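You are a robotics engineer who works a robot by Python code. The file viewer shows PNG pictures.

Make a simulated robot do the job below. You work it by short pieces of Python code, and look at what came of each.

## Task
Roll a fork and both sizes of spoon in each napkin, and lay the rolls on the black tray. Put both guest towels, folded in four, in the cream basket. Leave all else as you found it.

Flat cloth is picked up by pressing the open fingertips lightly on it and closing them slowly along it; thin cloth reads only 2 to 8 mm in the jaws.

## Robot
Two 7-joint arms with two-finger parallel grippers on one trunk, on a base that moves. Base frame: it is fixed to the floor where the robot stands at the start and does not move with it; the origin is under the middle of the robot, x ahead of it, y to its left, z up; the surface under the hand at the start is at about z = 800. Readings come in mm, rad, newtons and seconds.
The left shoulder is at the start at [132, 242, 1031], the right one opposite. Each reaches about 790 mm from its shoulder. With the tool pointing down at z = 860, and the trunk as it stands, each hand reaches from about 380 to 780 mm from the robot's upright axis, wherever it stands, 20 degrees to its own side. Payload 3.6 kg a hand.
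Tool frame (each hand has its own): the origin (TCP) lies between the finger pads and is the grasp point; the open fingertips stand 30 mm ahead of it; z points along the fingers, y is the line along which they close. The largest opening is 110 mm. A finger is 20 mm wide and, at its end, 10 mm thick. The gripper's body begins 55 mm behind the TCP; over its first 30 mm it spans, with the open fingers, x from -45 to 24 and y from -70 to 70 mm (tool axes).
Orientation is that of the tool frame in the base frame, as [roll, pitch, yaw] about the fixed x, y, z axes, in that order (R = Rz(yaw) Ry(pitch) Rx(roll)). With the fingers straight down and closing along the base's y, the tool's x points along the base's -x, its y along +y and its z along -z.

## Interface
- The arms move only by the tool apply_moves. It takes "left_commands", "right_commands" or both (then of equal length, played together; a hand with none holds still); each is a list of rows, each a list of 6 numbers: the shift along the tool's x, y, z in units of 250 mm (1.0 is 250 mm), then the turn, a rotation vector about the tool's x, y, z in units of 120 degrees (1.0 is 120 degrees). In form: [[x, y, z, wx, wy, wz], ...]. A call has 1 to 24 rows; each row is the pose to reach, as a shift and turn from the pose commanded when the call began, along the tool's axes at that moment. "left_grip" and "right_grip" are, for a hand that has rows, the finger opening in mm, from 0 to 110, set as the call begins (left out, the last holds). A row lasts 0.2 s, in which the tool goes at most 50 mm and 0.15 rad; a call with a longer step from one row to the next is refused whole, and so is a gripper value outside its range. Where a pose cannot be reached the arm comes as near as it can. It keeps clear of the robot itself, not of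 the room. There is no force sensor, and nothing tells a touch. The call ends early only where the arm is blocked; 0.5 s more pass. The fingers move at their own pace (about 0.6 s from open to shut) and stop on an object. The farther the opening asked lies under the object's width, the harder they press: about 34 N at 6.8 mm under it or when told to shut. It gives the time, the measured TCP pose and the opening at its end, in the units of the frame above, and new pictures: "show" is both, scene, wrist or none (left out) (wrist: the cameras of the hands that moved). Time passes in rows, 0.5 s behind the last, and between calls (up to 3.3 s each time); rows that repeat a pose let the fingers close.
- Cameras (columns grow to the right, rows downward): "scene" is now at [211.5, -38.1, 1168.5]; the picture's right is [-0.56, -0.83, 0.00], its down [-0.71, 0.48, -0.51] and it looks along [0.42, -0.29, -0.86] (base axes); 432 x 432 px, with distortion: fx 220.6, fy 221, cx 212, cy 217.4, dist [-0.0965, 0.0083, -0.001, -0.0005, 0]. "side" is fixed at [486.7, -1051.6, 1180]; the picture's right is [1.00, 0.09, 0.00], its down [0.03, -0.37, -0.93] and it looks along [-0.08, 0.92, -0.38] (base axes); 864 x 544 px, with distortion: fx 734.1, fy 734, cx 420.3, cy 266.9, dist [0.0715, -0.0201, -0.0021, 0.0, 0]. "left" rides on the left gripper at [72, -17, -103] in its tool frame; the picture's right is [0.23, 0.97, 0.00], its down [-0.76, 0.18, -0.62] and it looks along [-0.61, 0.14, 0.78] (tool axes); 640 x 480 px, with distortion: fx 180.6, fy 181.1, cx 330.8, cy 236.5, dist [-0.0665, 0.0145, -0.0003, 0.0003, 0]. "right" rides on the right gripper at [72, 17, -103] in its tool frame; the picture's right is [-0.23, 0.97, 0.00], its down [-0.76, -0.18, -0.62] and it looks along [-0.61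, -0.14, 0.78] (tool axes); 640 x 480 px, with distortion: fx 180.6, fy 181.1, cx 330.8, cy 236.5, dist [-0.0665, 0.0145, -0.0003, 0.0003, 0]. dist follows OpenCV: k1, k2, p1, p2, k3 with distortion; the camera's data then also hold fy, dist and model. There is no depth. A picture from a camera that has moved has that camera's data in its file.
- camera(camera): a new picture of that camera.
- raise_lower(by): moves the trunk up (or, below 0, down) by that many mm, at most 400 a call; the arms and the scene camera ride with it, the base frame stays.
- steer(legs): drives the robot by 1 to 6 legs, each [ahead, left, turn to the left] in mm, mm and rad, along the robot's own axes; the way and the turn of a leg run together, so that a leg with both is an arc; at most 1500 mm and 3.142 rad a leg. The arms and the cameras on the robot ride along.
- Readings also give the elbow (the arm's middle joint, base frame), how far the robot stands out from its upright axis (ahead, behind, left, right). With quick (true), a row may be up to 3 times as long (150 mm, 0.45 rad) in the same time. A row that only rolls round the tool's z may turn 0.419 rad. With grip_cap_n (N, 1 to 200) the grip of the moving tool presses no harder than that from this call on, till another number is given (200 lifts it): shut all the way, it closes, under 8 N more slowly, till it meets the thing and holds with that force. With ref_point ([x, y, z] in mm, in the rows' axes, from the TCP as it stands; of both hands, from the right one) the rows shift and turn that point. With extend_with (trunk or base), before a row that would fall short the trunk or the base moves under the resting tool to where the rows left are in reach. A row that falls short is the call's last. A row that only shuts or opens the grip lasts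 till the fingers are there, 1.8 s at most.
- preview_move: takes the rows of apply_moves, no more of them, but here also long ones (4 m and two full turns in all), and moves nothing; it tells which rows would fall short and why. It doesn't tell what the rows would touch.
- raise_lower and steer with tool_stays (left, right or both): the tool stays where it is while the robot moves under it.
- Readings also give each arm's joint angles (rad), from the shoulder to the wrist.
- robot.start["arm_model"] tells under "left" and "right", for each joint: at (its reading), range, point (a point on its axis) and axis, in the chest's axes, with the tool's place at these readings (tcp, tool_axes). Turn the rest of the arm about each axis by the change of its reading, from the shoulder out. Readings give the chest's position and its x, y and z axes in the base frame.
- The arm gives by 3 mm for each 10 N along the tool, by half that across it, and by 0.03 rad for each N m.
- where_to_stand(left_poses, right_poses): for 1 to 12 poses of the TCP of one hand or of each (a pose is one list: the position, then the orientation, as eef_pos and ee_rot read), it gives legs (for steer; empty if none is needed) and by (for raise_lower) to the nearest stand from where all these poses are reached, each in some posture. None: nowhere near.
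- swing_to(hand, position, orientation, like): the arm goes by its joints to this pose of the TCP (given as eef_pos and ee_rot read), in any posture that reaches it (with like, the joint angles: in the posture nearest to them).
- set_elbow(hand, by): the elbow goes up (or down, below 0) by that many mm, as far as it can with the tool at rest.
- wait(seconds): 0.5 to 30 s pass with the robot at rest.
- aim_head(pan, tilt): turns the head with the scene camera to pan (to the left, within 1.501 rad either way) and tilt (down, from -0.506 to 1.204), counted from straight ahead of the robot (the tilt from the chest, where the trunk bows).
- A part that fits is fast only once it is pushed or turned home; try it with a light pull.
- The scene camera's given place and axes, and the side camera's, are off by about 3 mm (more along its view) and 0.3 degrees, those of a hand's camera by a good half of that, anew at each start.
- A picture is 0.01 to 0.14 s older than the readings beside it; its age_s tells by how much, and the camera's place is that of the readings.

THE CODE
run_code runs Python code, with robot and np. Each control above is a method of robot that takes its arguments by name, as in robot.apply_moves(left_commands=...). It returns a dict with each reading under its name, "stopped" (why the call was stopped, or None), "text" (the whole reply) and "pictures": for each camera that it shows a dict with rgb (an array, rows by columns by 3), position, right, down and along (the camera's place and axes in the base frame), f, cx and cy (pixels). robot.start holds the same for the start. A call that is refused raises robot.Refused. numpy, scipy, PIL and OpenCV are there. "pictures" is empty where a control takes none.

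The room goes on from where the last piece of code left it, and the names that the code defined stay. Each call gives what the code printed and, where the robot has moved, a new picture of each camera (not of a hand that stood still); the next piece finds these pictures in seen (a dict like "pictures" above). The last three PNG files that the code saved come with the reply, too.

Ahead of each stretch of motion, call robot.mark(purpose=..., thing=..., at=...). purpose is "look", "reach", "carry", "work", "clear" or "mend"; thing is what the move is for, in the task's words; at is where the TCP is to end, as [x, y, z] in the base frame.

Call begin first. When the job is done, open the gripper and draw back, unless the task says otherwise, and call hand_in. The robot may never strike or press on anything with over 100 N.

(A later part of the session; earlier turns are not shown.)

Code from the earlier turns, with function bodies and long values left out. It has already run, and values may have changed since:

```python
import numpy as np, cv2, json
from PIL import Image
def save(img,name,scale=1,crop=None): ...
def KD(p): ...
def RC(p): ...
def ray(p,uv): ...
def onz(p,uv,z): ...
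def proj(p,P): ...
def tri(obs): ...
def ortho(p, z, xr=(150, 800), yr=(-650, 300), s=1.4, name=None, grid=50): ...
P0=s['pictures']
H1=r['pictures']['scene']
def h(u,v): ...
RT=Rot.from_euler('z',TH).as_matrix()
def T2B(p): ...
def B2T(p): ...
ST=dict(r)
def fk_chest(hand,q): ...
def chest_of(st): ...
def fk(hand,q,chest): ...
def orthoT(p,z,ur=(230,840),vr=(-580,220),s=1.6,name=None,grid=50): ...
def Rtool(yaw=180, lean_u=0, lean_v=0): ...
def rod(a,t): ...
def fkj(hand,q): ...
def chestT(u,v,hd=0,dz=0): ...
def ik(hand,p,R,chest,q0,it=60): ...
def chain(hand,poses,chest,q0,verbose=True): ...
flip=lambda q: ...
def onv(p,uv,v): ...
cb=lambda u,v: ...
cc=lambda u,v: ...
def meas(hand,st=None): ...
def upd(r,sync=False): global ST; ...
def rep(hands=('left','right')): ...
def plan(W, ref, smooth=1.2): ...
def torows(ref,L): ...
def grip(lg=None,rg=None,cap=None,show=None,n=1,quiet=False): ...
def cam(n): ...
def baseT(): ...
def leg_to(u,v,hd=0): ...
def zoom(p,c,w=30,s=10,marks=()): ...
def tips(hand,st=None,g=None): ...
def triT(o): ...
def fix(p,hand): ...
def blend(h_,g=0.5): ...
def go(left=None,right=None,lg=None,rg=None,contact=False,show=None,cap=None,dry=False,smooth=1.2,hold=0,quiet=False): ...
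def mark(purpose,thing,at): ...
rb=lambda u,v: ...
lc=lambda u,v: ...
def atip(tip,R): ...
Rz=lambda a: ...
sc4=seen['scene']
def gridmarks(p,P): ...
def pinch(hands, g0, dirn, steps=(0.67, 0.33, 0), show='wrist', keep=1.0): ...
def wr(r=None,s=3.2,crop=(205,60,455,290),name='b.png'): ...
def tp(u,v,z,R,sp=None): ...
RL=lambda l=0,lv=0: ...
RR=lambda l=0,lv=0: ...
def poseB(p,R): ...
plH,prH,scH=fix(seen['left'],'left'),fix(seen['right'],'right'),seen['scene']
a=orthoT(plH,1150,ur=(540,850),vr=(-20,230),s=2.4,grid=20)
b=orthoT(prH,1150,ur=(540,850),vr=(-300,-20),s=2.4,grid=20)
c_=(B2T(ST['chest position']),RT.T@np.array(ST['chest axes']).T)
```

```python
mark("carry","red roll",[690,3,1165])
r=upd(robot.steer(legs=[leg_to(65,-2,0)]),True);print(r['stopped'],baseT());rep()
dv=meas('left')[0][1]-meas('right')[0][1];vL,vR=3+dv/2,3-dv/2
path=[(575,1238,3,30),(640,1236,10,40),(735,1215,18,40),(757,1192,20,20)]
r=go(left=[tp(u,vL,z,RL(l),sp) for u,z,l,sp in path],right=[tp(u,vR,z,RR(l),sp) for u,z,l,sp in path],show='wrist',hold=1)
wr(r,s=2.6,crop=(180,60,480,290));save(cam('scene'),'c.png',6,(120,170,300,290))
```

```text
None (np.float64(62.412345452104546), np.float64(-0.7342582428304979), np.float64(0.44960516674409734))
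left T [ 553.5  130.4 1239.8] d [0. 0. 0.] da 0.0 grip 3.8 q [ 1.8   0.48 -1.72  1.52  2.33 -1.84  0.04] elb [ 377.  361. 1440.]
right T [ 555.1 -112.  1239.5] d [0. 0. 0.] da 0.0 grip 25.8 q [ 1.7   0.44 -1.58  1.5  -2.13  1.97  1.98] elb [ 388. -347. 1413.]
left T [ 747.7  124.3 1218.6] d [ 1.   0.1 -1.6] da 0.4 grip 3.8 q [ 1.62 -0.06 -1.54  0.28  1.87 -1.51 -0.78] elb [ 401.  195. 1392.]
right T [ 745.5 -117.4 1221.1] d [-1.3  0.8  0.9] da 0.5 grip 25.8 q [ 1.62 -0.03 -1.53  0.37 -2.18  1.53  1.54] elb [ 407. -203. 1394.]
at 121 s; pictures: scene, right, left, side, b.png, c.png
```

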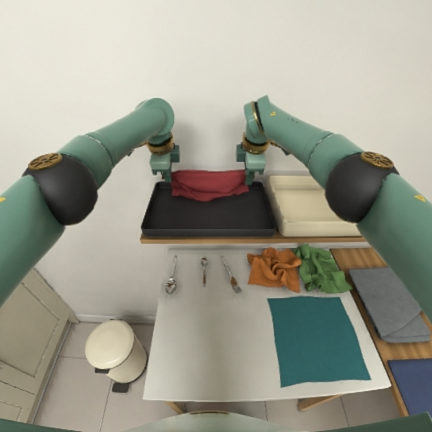

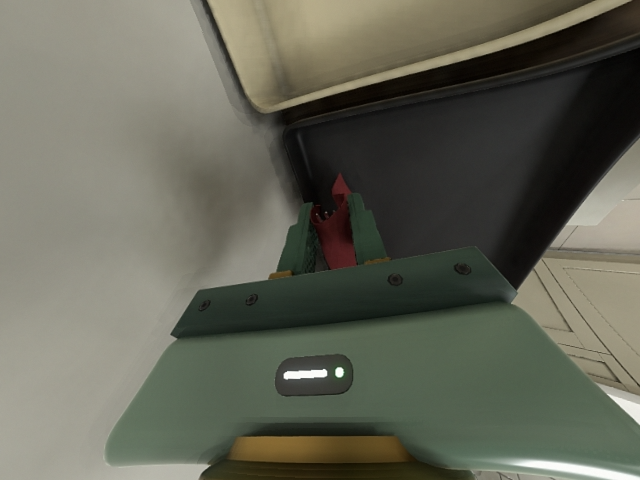

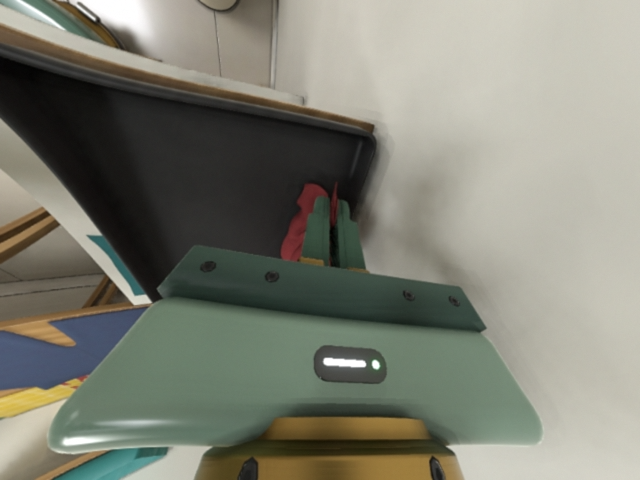

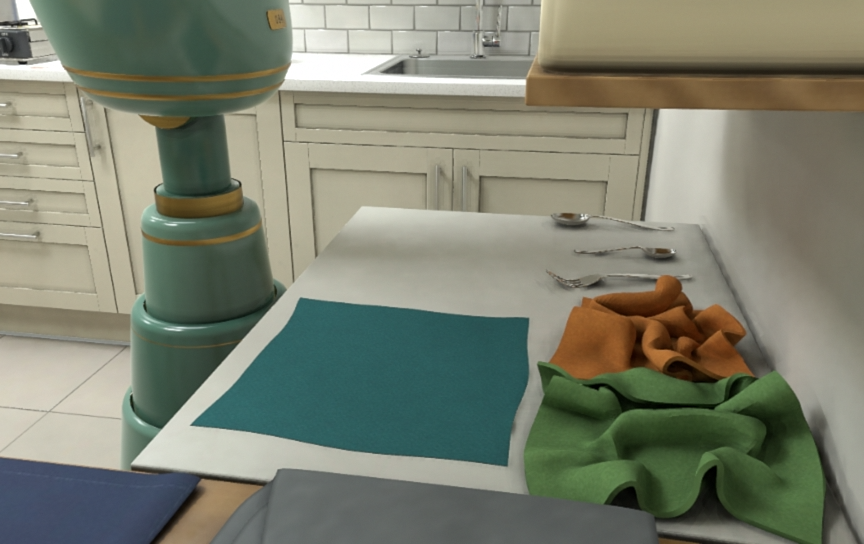

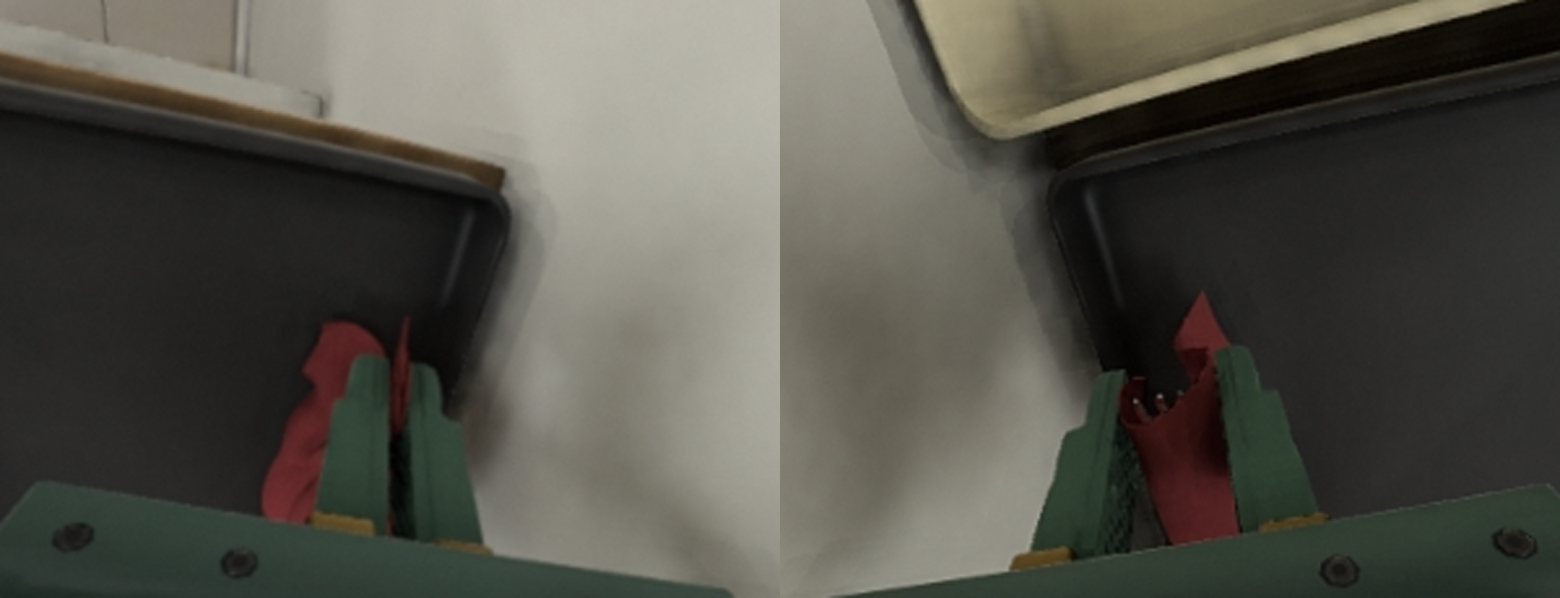

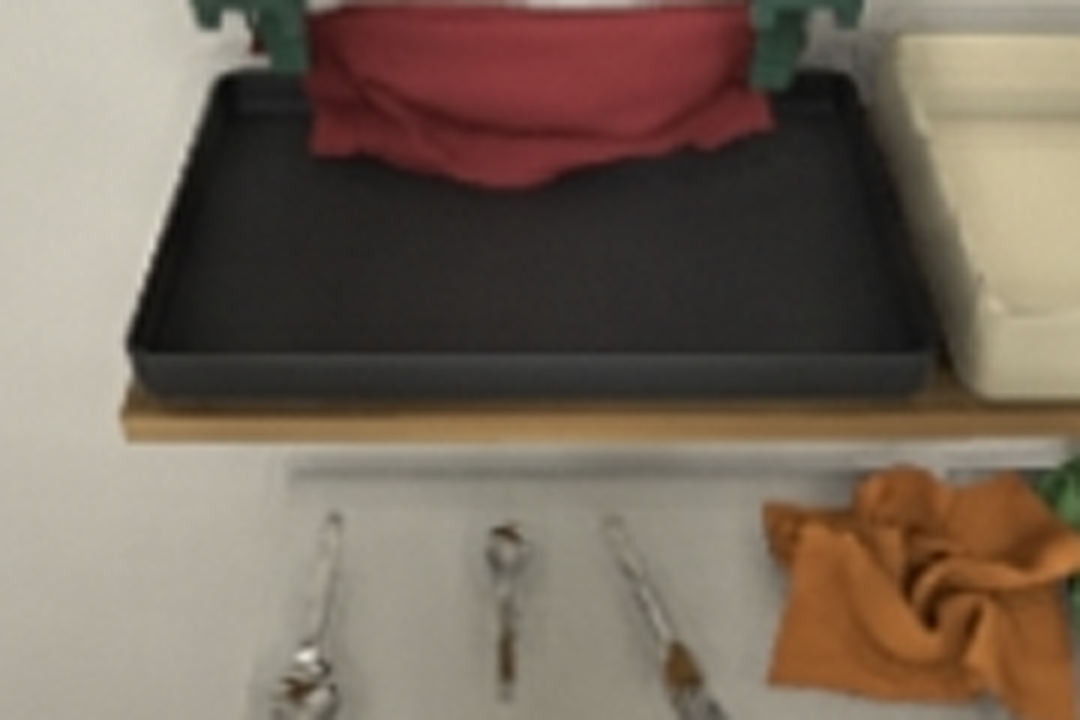

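```python
path=[(755,1170,20,10),(736,1158,24,9),(714,1150,29,9),(700,1144,33,8)]
r=go(left=[tp(u,vL,z-2,RL(l),sp) for u,z,l,sp in path],right=[tp(u,vR,z+1,RR(l),sp) for u,z,l,sp in path],show='wrist')
save(cam('scene'),'a.png',6,(120,150,300,260))
mark("clear","red roll",[620,3,1250])
grip(26,44,cap=200)
r=go(left=[tp(697,vL+24,1158,RL(30),10),tp(680,vL+26,1200,RL(20),25),tp(640,vL+20,1222,RL(8),35)],right=[tp(697,vR-24,1162,RR(30),10),tp(680,vR-26,1204,RR(20),25),tp(640,vR-20,1222,RR(8),35)],show='wrist')
wr(r,s=2.6,crop=(180,60,480,290));save(cam('scene'),'c.png',6,(120,150,300,260))
```

```text
left T [ 683.7  123.2 1168.3] d [ 0.  -0.9  1.1] da 0.3 grip 3.8 q [ 1.61  0.4  -1.78  1.35  1.45 -1.26 -0.08] elb [ 392.  336. 1385.]
right T [ 683.9 -118.1 1171. ] d [0.3 0.  0.8] da 0.2 grip 25.9 q [ 1.51  0.4  -1.61  1.35 -2.53  1.39  2.26] elb [ 391. -338. 1357.]
left T [ 683.2  124.4 1168.5] d [-0.5  0.2  1.3] da 0.3 grip 26.2 q [ 1.61  0.4  -1.78  1.35  1.45 -1.27 -0.08] elb [ 392.  336. 1385.]
right T [ 683.7 -118.3 1171.4] d [ 0.1 -0.1  1.2] da 0.3 grip 43.6 q [ 1.51  0.4  -1.61  1.35 -2.53  1.39  2.26] elb [ 391. -338. 1357.]
left T [ 633.5  142.6 1251.3] d [-2.3 -1.5 -0.4] da 0.3 grip 26.2 q [ 1.78  0.38 -1.71  1.21  2.2  -1.77 -0.2 ] elb [ 388.  333. 1440.]
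right T [ 636.1 -137.8 1248.3] d [ 0.3  0.4 -3.4] da 0.3 grip 43.6 q [ 1.73  0.38 -1.63  1.2  -2.14  1.83  1.82] elb [ 391. -329. 1425.]
at 127 s; pictures: scene, right, left, side, a.png, b.png, c.png
```

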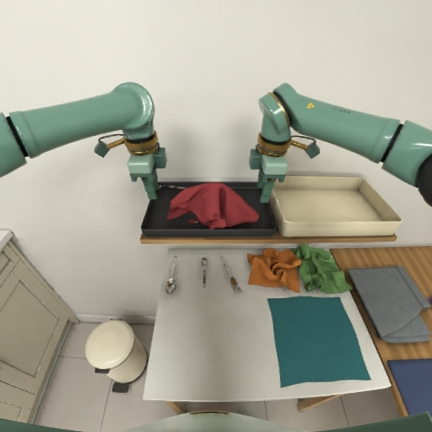

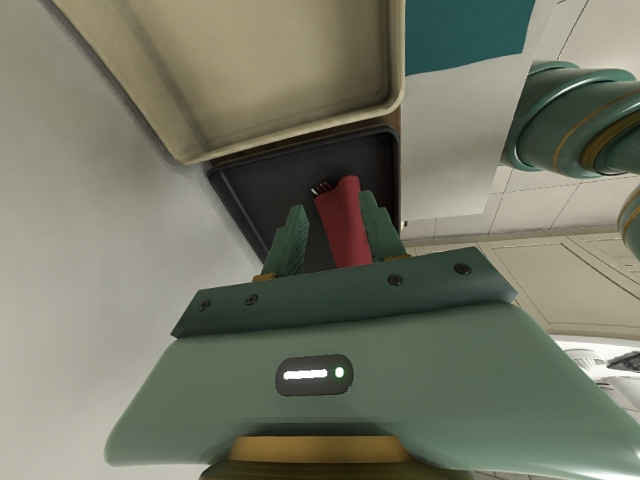

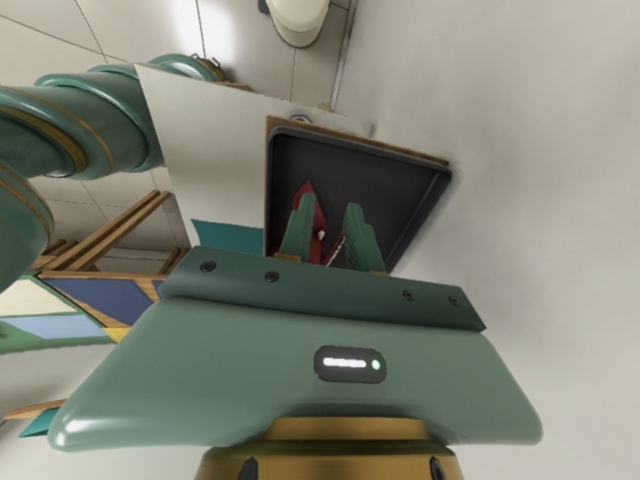

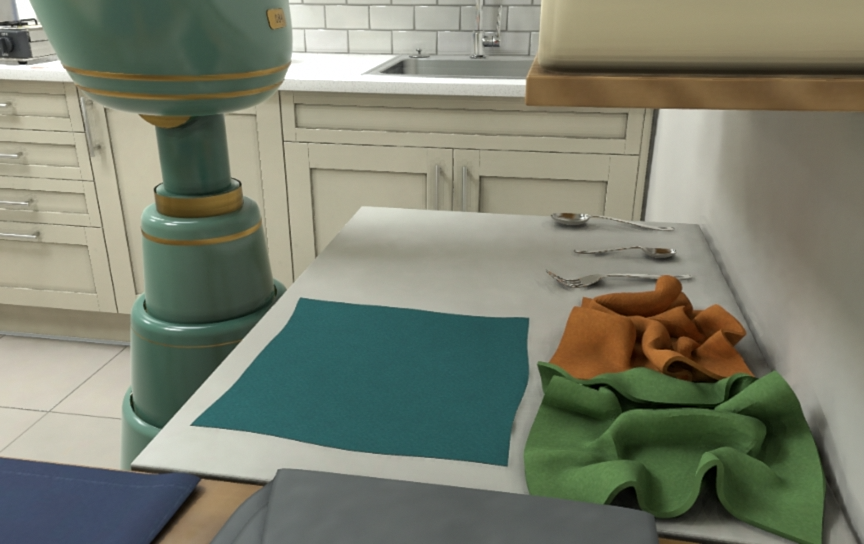

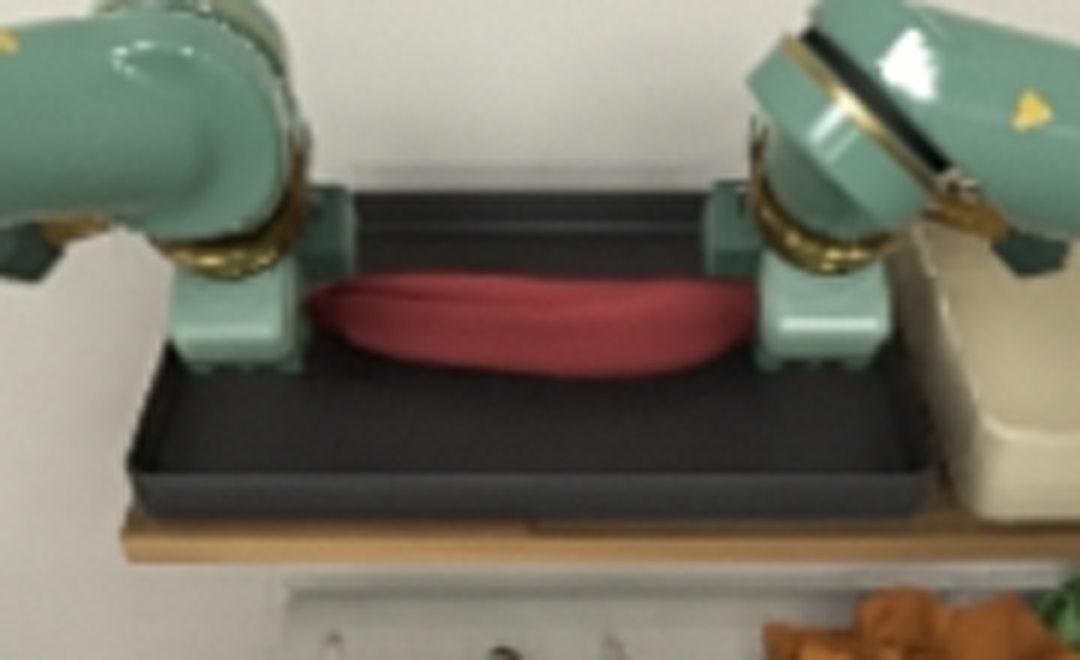

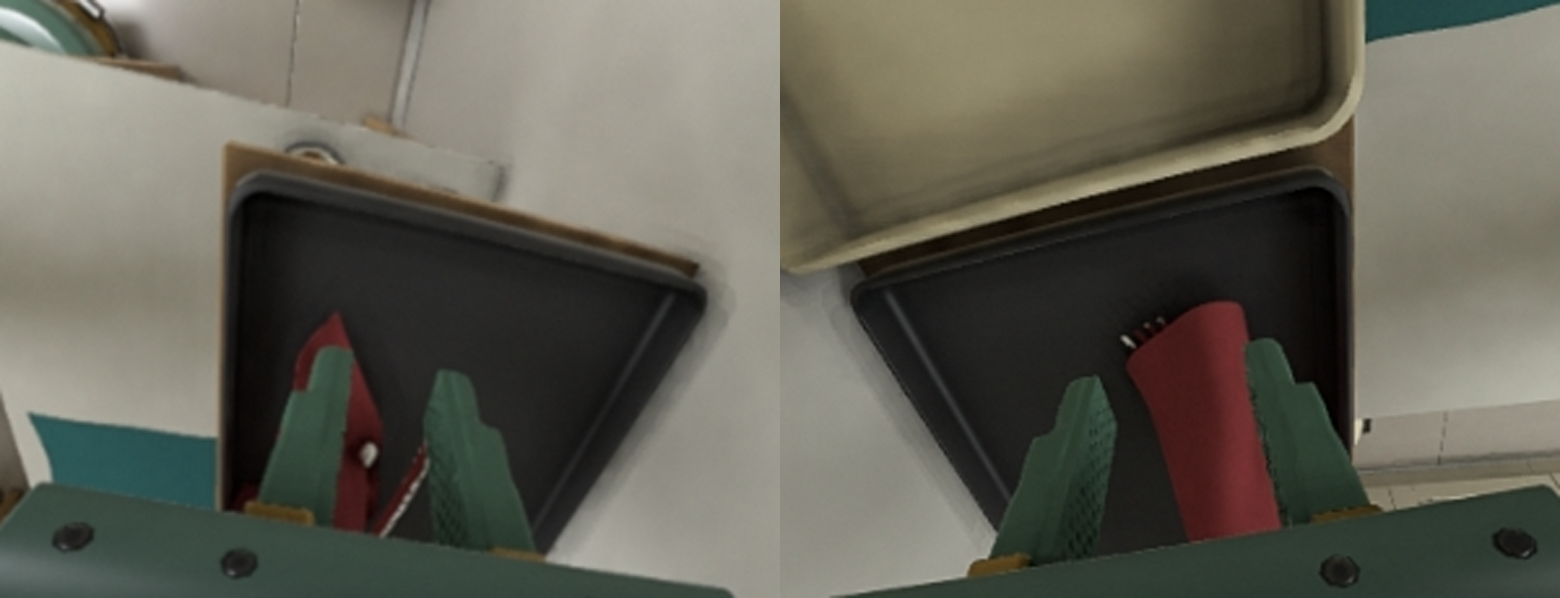

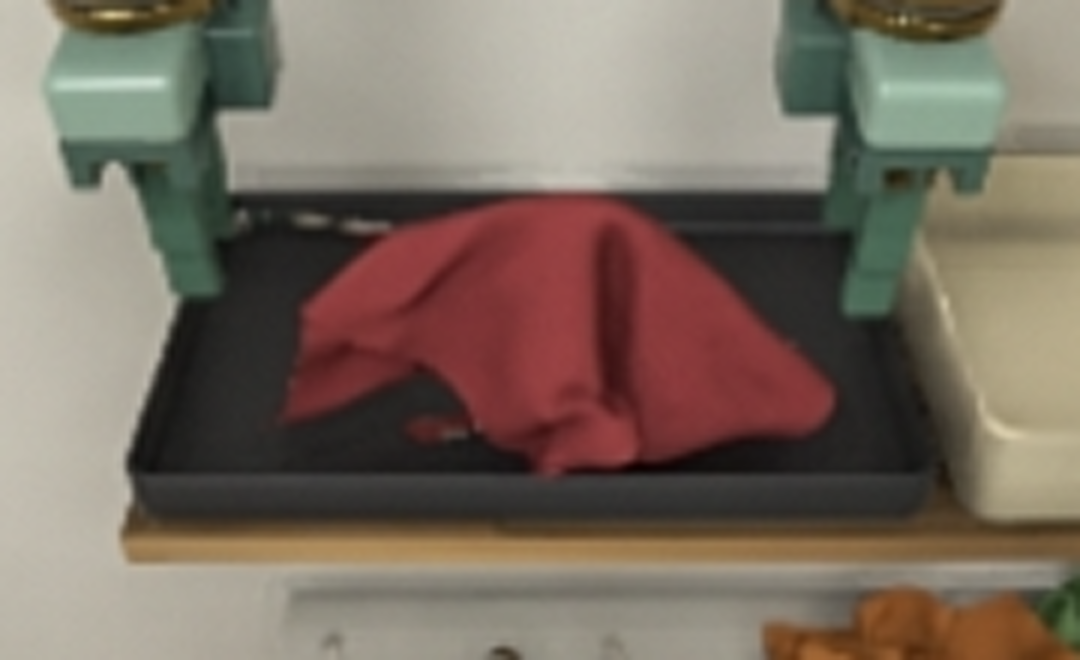

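```python
scn=cam('scene');save(scn,'c.png',7,(130,160,290,250));wr(None,s=2.6,crop=(180,60,480,290))
orthoT(scn,1135,ur=(560,830),vr=(-200,200),s=3,grid=20,name='a.png')
```

```text
at 128 s; pictures: c.png, b.png, a.png
```

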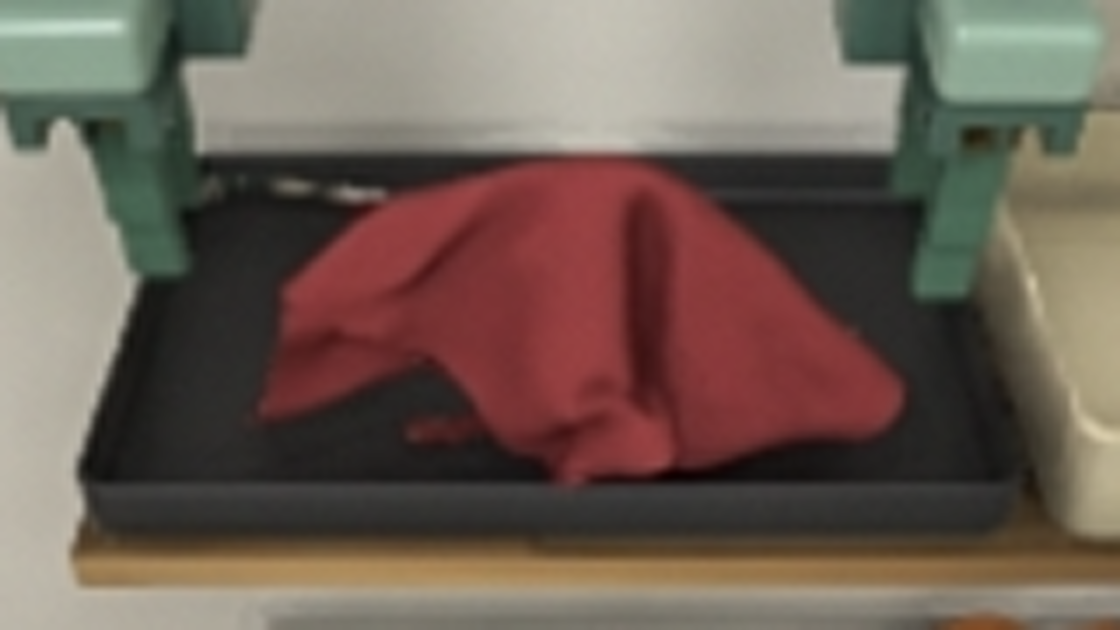

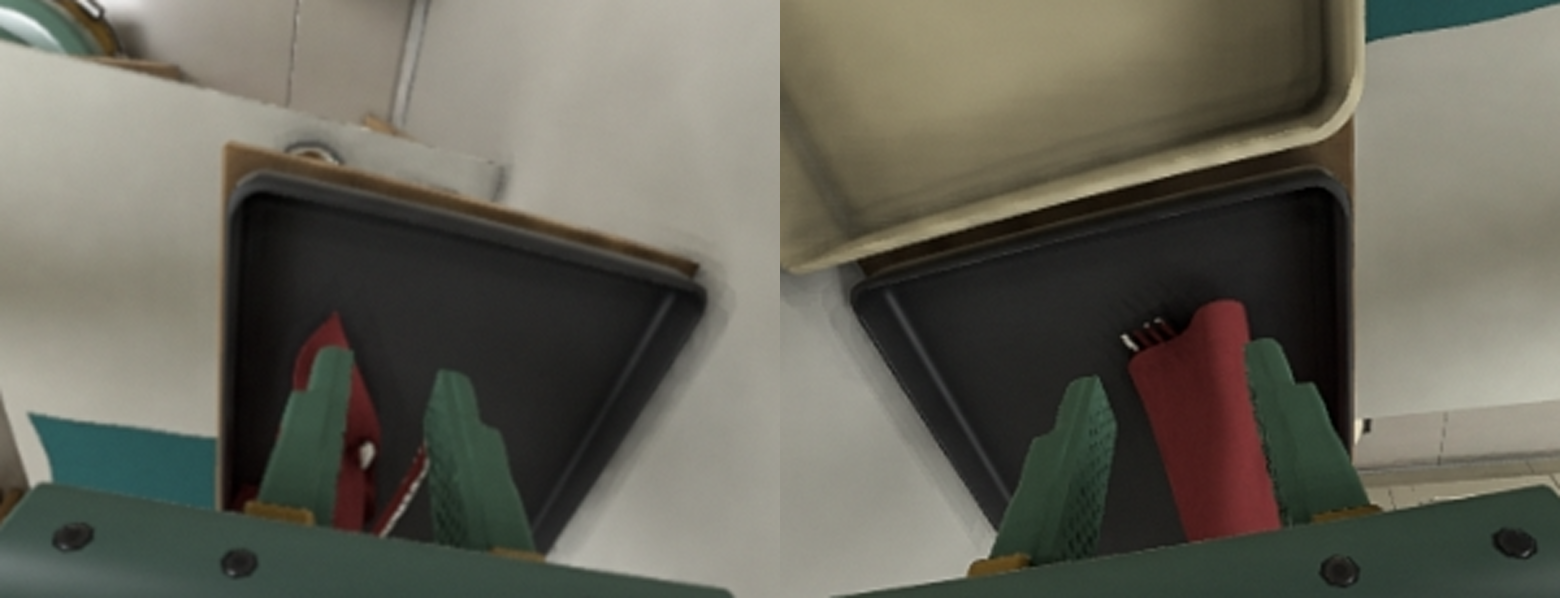

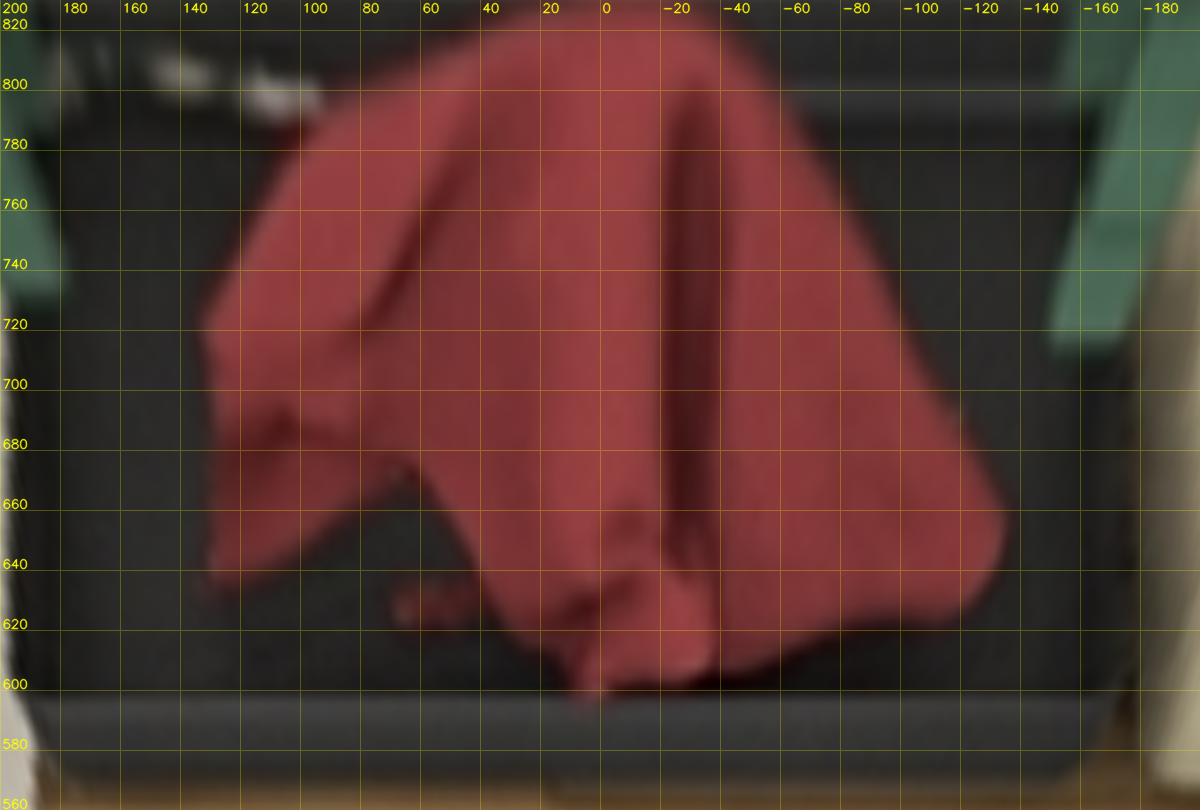

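```python
pl,pr=fix(cam('left'),'left'),fix(cam('right'),'right');scn=cam('scene')
Image.fromarray(np.hstack([zoom(pl,(330,230),45,9),zoom(scn,(170,195),30,13)[:780,:780].repeat(1,0).copy() if False else cv2.resize(zoom(scn,(170,195),30,13),(810,810))])).save('a.png')
Image.fromarray(zoom(pr,(345,220),60,7)).save('b.png')
print('handle end',triT([(scn,(160.5,186.3)),(pl,(343.5,232))]))
print('left tips',B2T(tips('left')).round())
print('tines',triT([(scn,(251.5,207)),(pr,(313.5,191))]))
```

```text
handle end (array([ 648.6,  131.9, 1239.4]), [2.2, 2.2])
left tips [[ 625.  133. 1220.]
 [ 625.  153. 1220.]
 [ 615.  133. 1218.]
 [ 615.  153. 1218.]
 [ 651.  133. 1223.]
 [ 651.  153. 1224.]
 [ 661.  133. 1225.]
 [ 661.  153. 1225.]]
tines (array([ 682.1, -119.2, 1139.6]), [2.7, 2.7])
at 128 s; pictures: a.png, b.png
```

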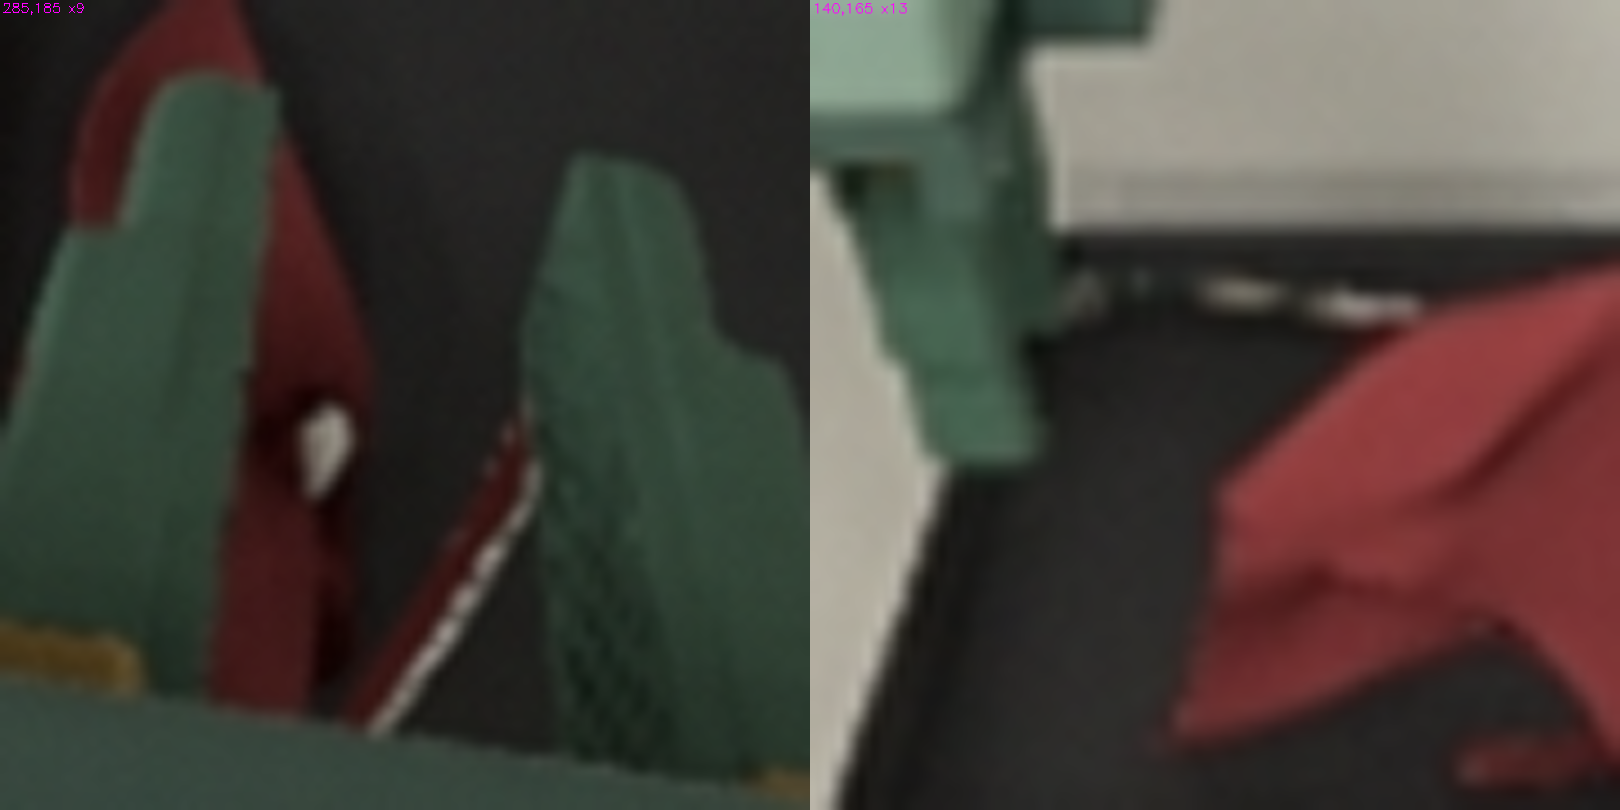

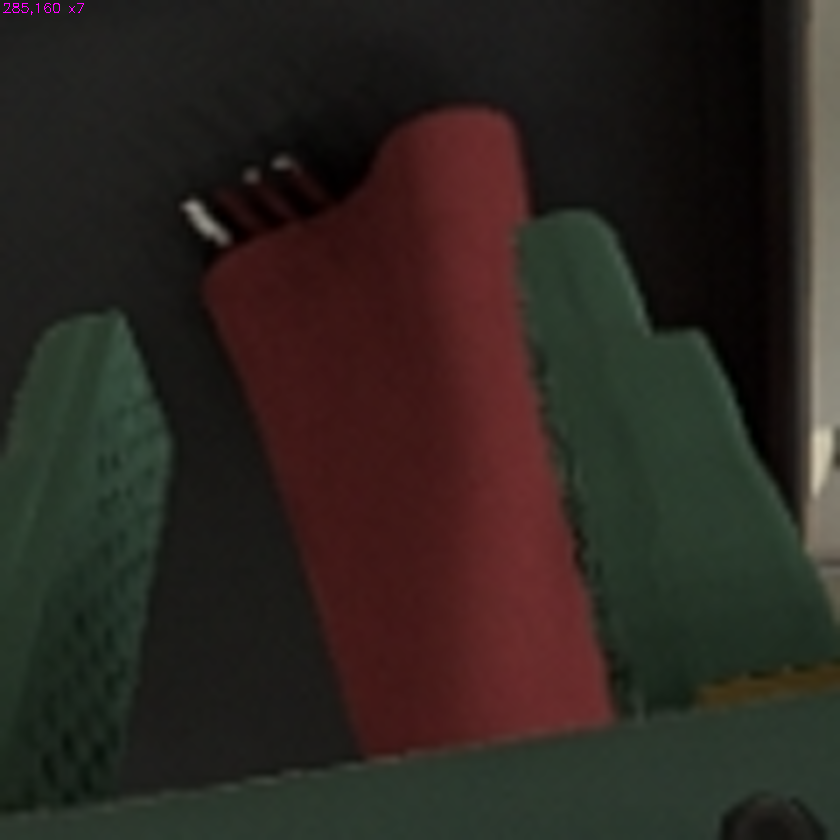

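```python
def plane(p,a,b): n=np.cross(ray(p,a)[0],ray(p,b)[0]);return n/np.linalg.norm(n)
d=np.cross(plane(scn,(170,186.8),(186,188.6)),plane(pl,(341,238),(325.5,264)));d=B2T(d/np.linalg.norm(d));print(d)
print('white spot at z',[B2T(onz(pl,(321,234.5),z)).round() for z in(1130,1160,1190)])
print('left corner',triT([(scn,(167,219)),(pl,(309,181))]))
save(cam('side'),'a.png',3,(500,0,864,130))
```

```text
[0.18174571 0.9832767  0.01163717]
white spot at z [array([ 661.,   39., 1130.]), array([ 653.,   62., 1160.]), array([ 645.,   86., 1190.])]
left corner (array([ 627.3,  127.2, 1141.9]), [1.6, 1.6])
at 128 s; pictures: a.png
```

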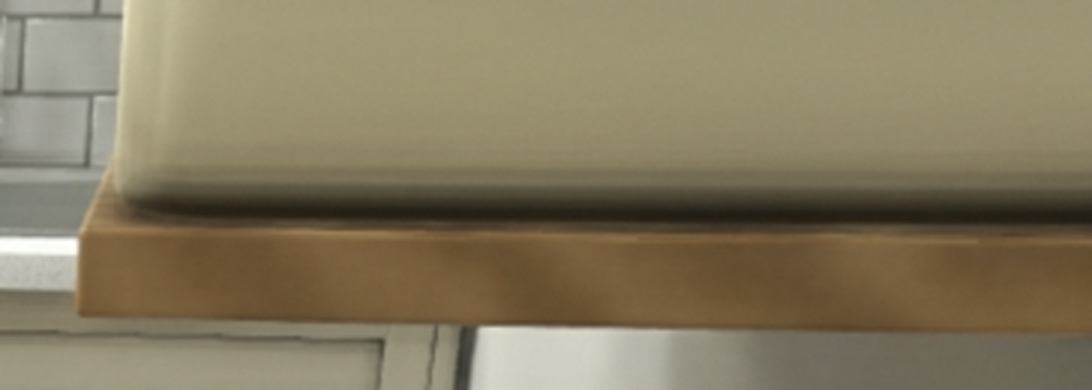

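```python
def onu(p,uv,u):
    d=B2T(ray(p,uv)[0]);o=B2T(p['position']);return (o+d*(u-o[0])/d[0]).round(1)
print([onu(scn,uv,u) for uv,u in(((186,188.6),637),((200,184.5),631),((210,183),627),((222,183.5),623),((228,186),620))])
mark("mend","large spoon jammed at the left finger",[625,12,1250])
Rh=Rz(-8)@RR(8,15)
r=go(right=[tp(634,-120,1265,RR(8,5),30),tp(628,-20,1285,Rh,35),tp(627,12,1275,Rh,20)],rg=60,show='wrist')
pr=fix(r['pictures']['right'],'right');scn=cam('scene');save(scn,'c.png',7,(130,140,290,250));save(pr,'b.png',3.5,(200,60,470,290))
```

```text
[array([ 637. ,   66.3, 1237.6]), array([ 631. ,   30. , 1253.6]), array([ 627. ,    5.3, 1260.5]), array([ 623. ,  -23.7, 1261.6]), array([ 620. ,  -38.2, 1256.5])]
right T [ 620.3    5.6 1301.5] d [-1.5  0.7 -2.2] da 0.4 grip 59.7 q [ 1.72  0.14 -1.44  1.11 -2.09  1.76  2.17] elb [ 405. -257. 1429.]
at 130 s; pictures: scene, right, side, c.png, b.png
```

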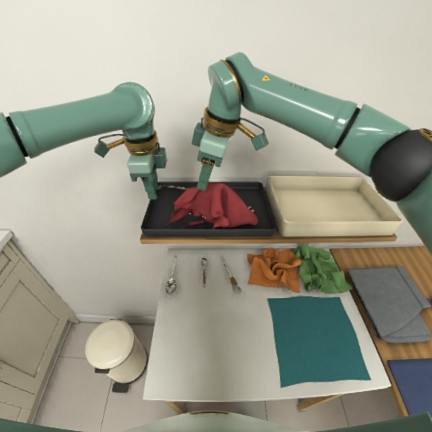

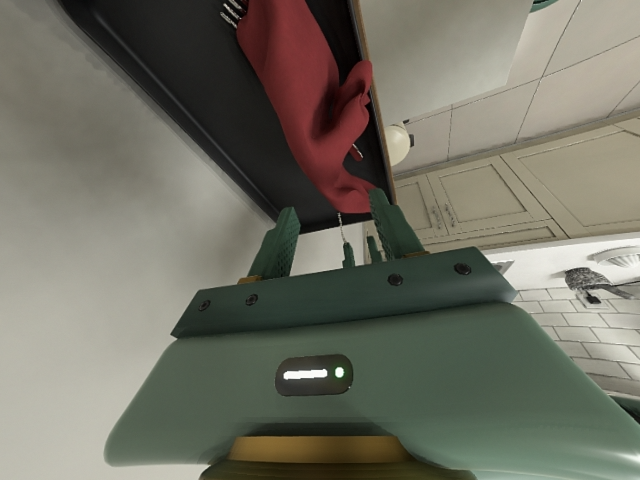

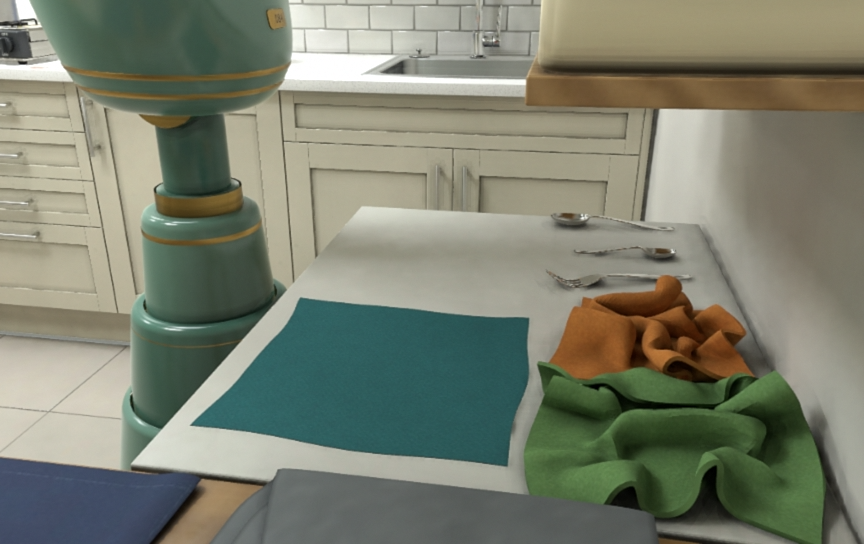

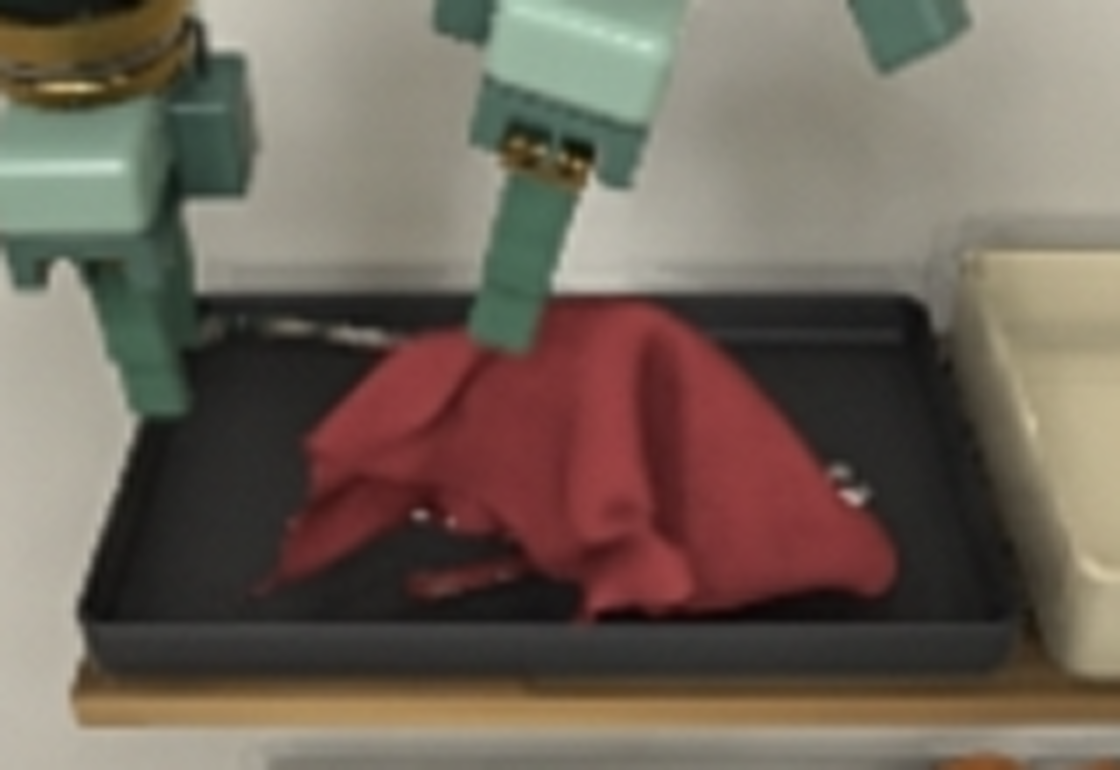

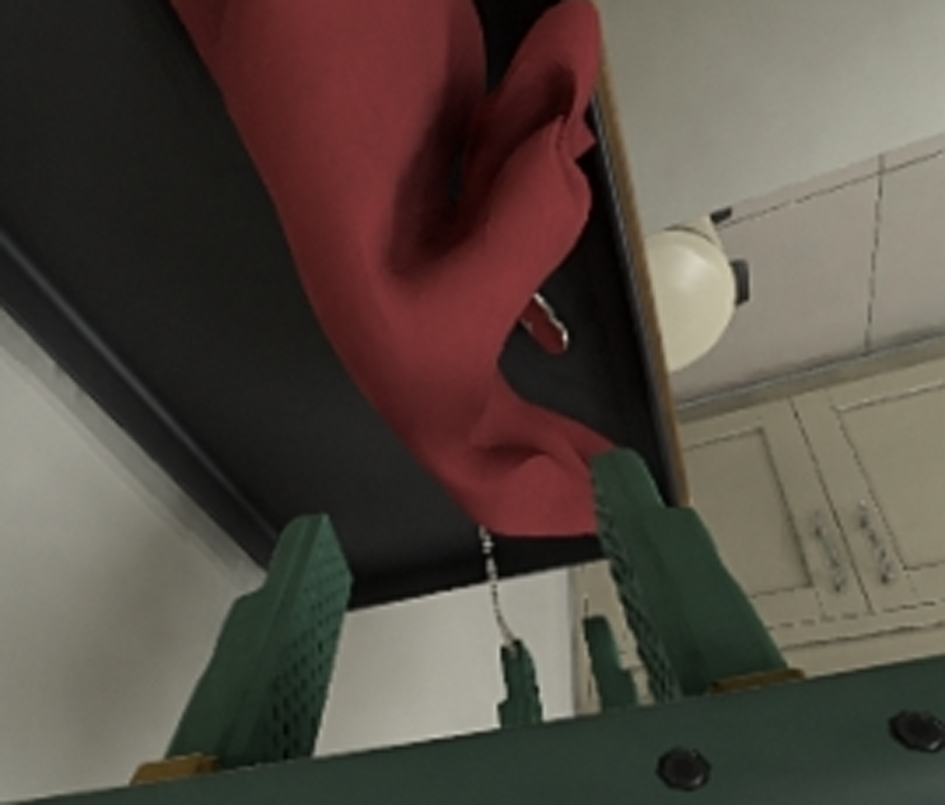

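```python
A,e=triT([(pr,(338,211)),(scn,(187,189))]);B,e2=triT([(pr,(346,243.5)),(scn,(159,187))]);print(A,e,B,e2)
print('ridge',triT([(pr,(310,140)),(scn,(221,184))]))
for v in(40,20,0,-30):
    P=A+(A-B)*(A[1]-v)/(B[1]-A[1]);print(v,P.round(),proj(pr,T2B(P)).round(),proj(scn,T2B(P)).round())
```

```text
[ 643.3   63.6 1230.4] [1.7, 1.7] [ 659.7  140.3 1226.3] [1.3, 1.3]
ridge (array([ 628.5,  -28. , 1251.8]), [7.5, 7.5])
40 [ 638.   40. 1232.] [334. 198.] [196. 190.]
20 [ 634.   20. 1233.] [330. 184.] [204. 191.]
0 [ 630.    0. 1234.] [326. 168.] [212. 191.]
-30 [ 623.  -30. 1235.] [318. 136.] [224. 192.]
at 130 s; pictures: none, as the robot has not moved
```

```python
Rh=Rz(-10)@RR(8,15)
go(right=[tp(634,16,1250,Rh,15),tp(637,25,1215,Rh,12)],rg=50)
r=grip(rg=0,n=3,show='wrist');save(r['pictures']['right'],'b.png',3.5,(200,60,470,290))
pL,RLn=meas('left')
r=go(left=[(pL+np.array([1.5,7,0]),RLn,4)],show='wrist');rep(['right'])
save(r['pictures']['left'],'a.png',5,(260,150,410,290));save(cam('scene'),'c.png',7,(130,140,290,250))
```

```text
right T [ 633.6   17.4 1244.5] d [ 2.1 -0.8  0.8] da 0.2 grip 49.9 q [ 1.62  0.09 -1.46  1.04 -2.13  1.66  2.2 ] elb [ 406. -242. 1397.]
right T [ 630.6   22.8 1242.7] d [-0.9  4.6 -1. ] da 1.6 grip 4.5 q [ 1.62  0.08 -1.46  1.03 -2.12  1.66  2.18] elb [ 408. -238. 1393.]
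left T [ 634.2  141.9 1253.1] d [-1.5 -3.2  0.3] da 0.7 grip 26.1 q [ 1.78  0.39 -1.7   1.22  2.19 -1.75 -0.22] elb [ 388.  333. 1436.]
right T [ 629.9   24.1 1242.9] d [-1.7  6.  -0.8] da 1.8 grip 4.4 q [ 1.62  0.08 -1.46  1.03 -2.12  1.66  2.18] elb [ 408. -238. 1393.]
at 134 s; pictures: scene, right, side, b.png, a.png, c.png
```

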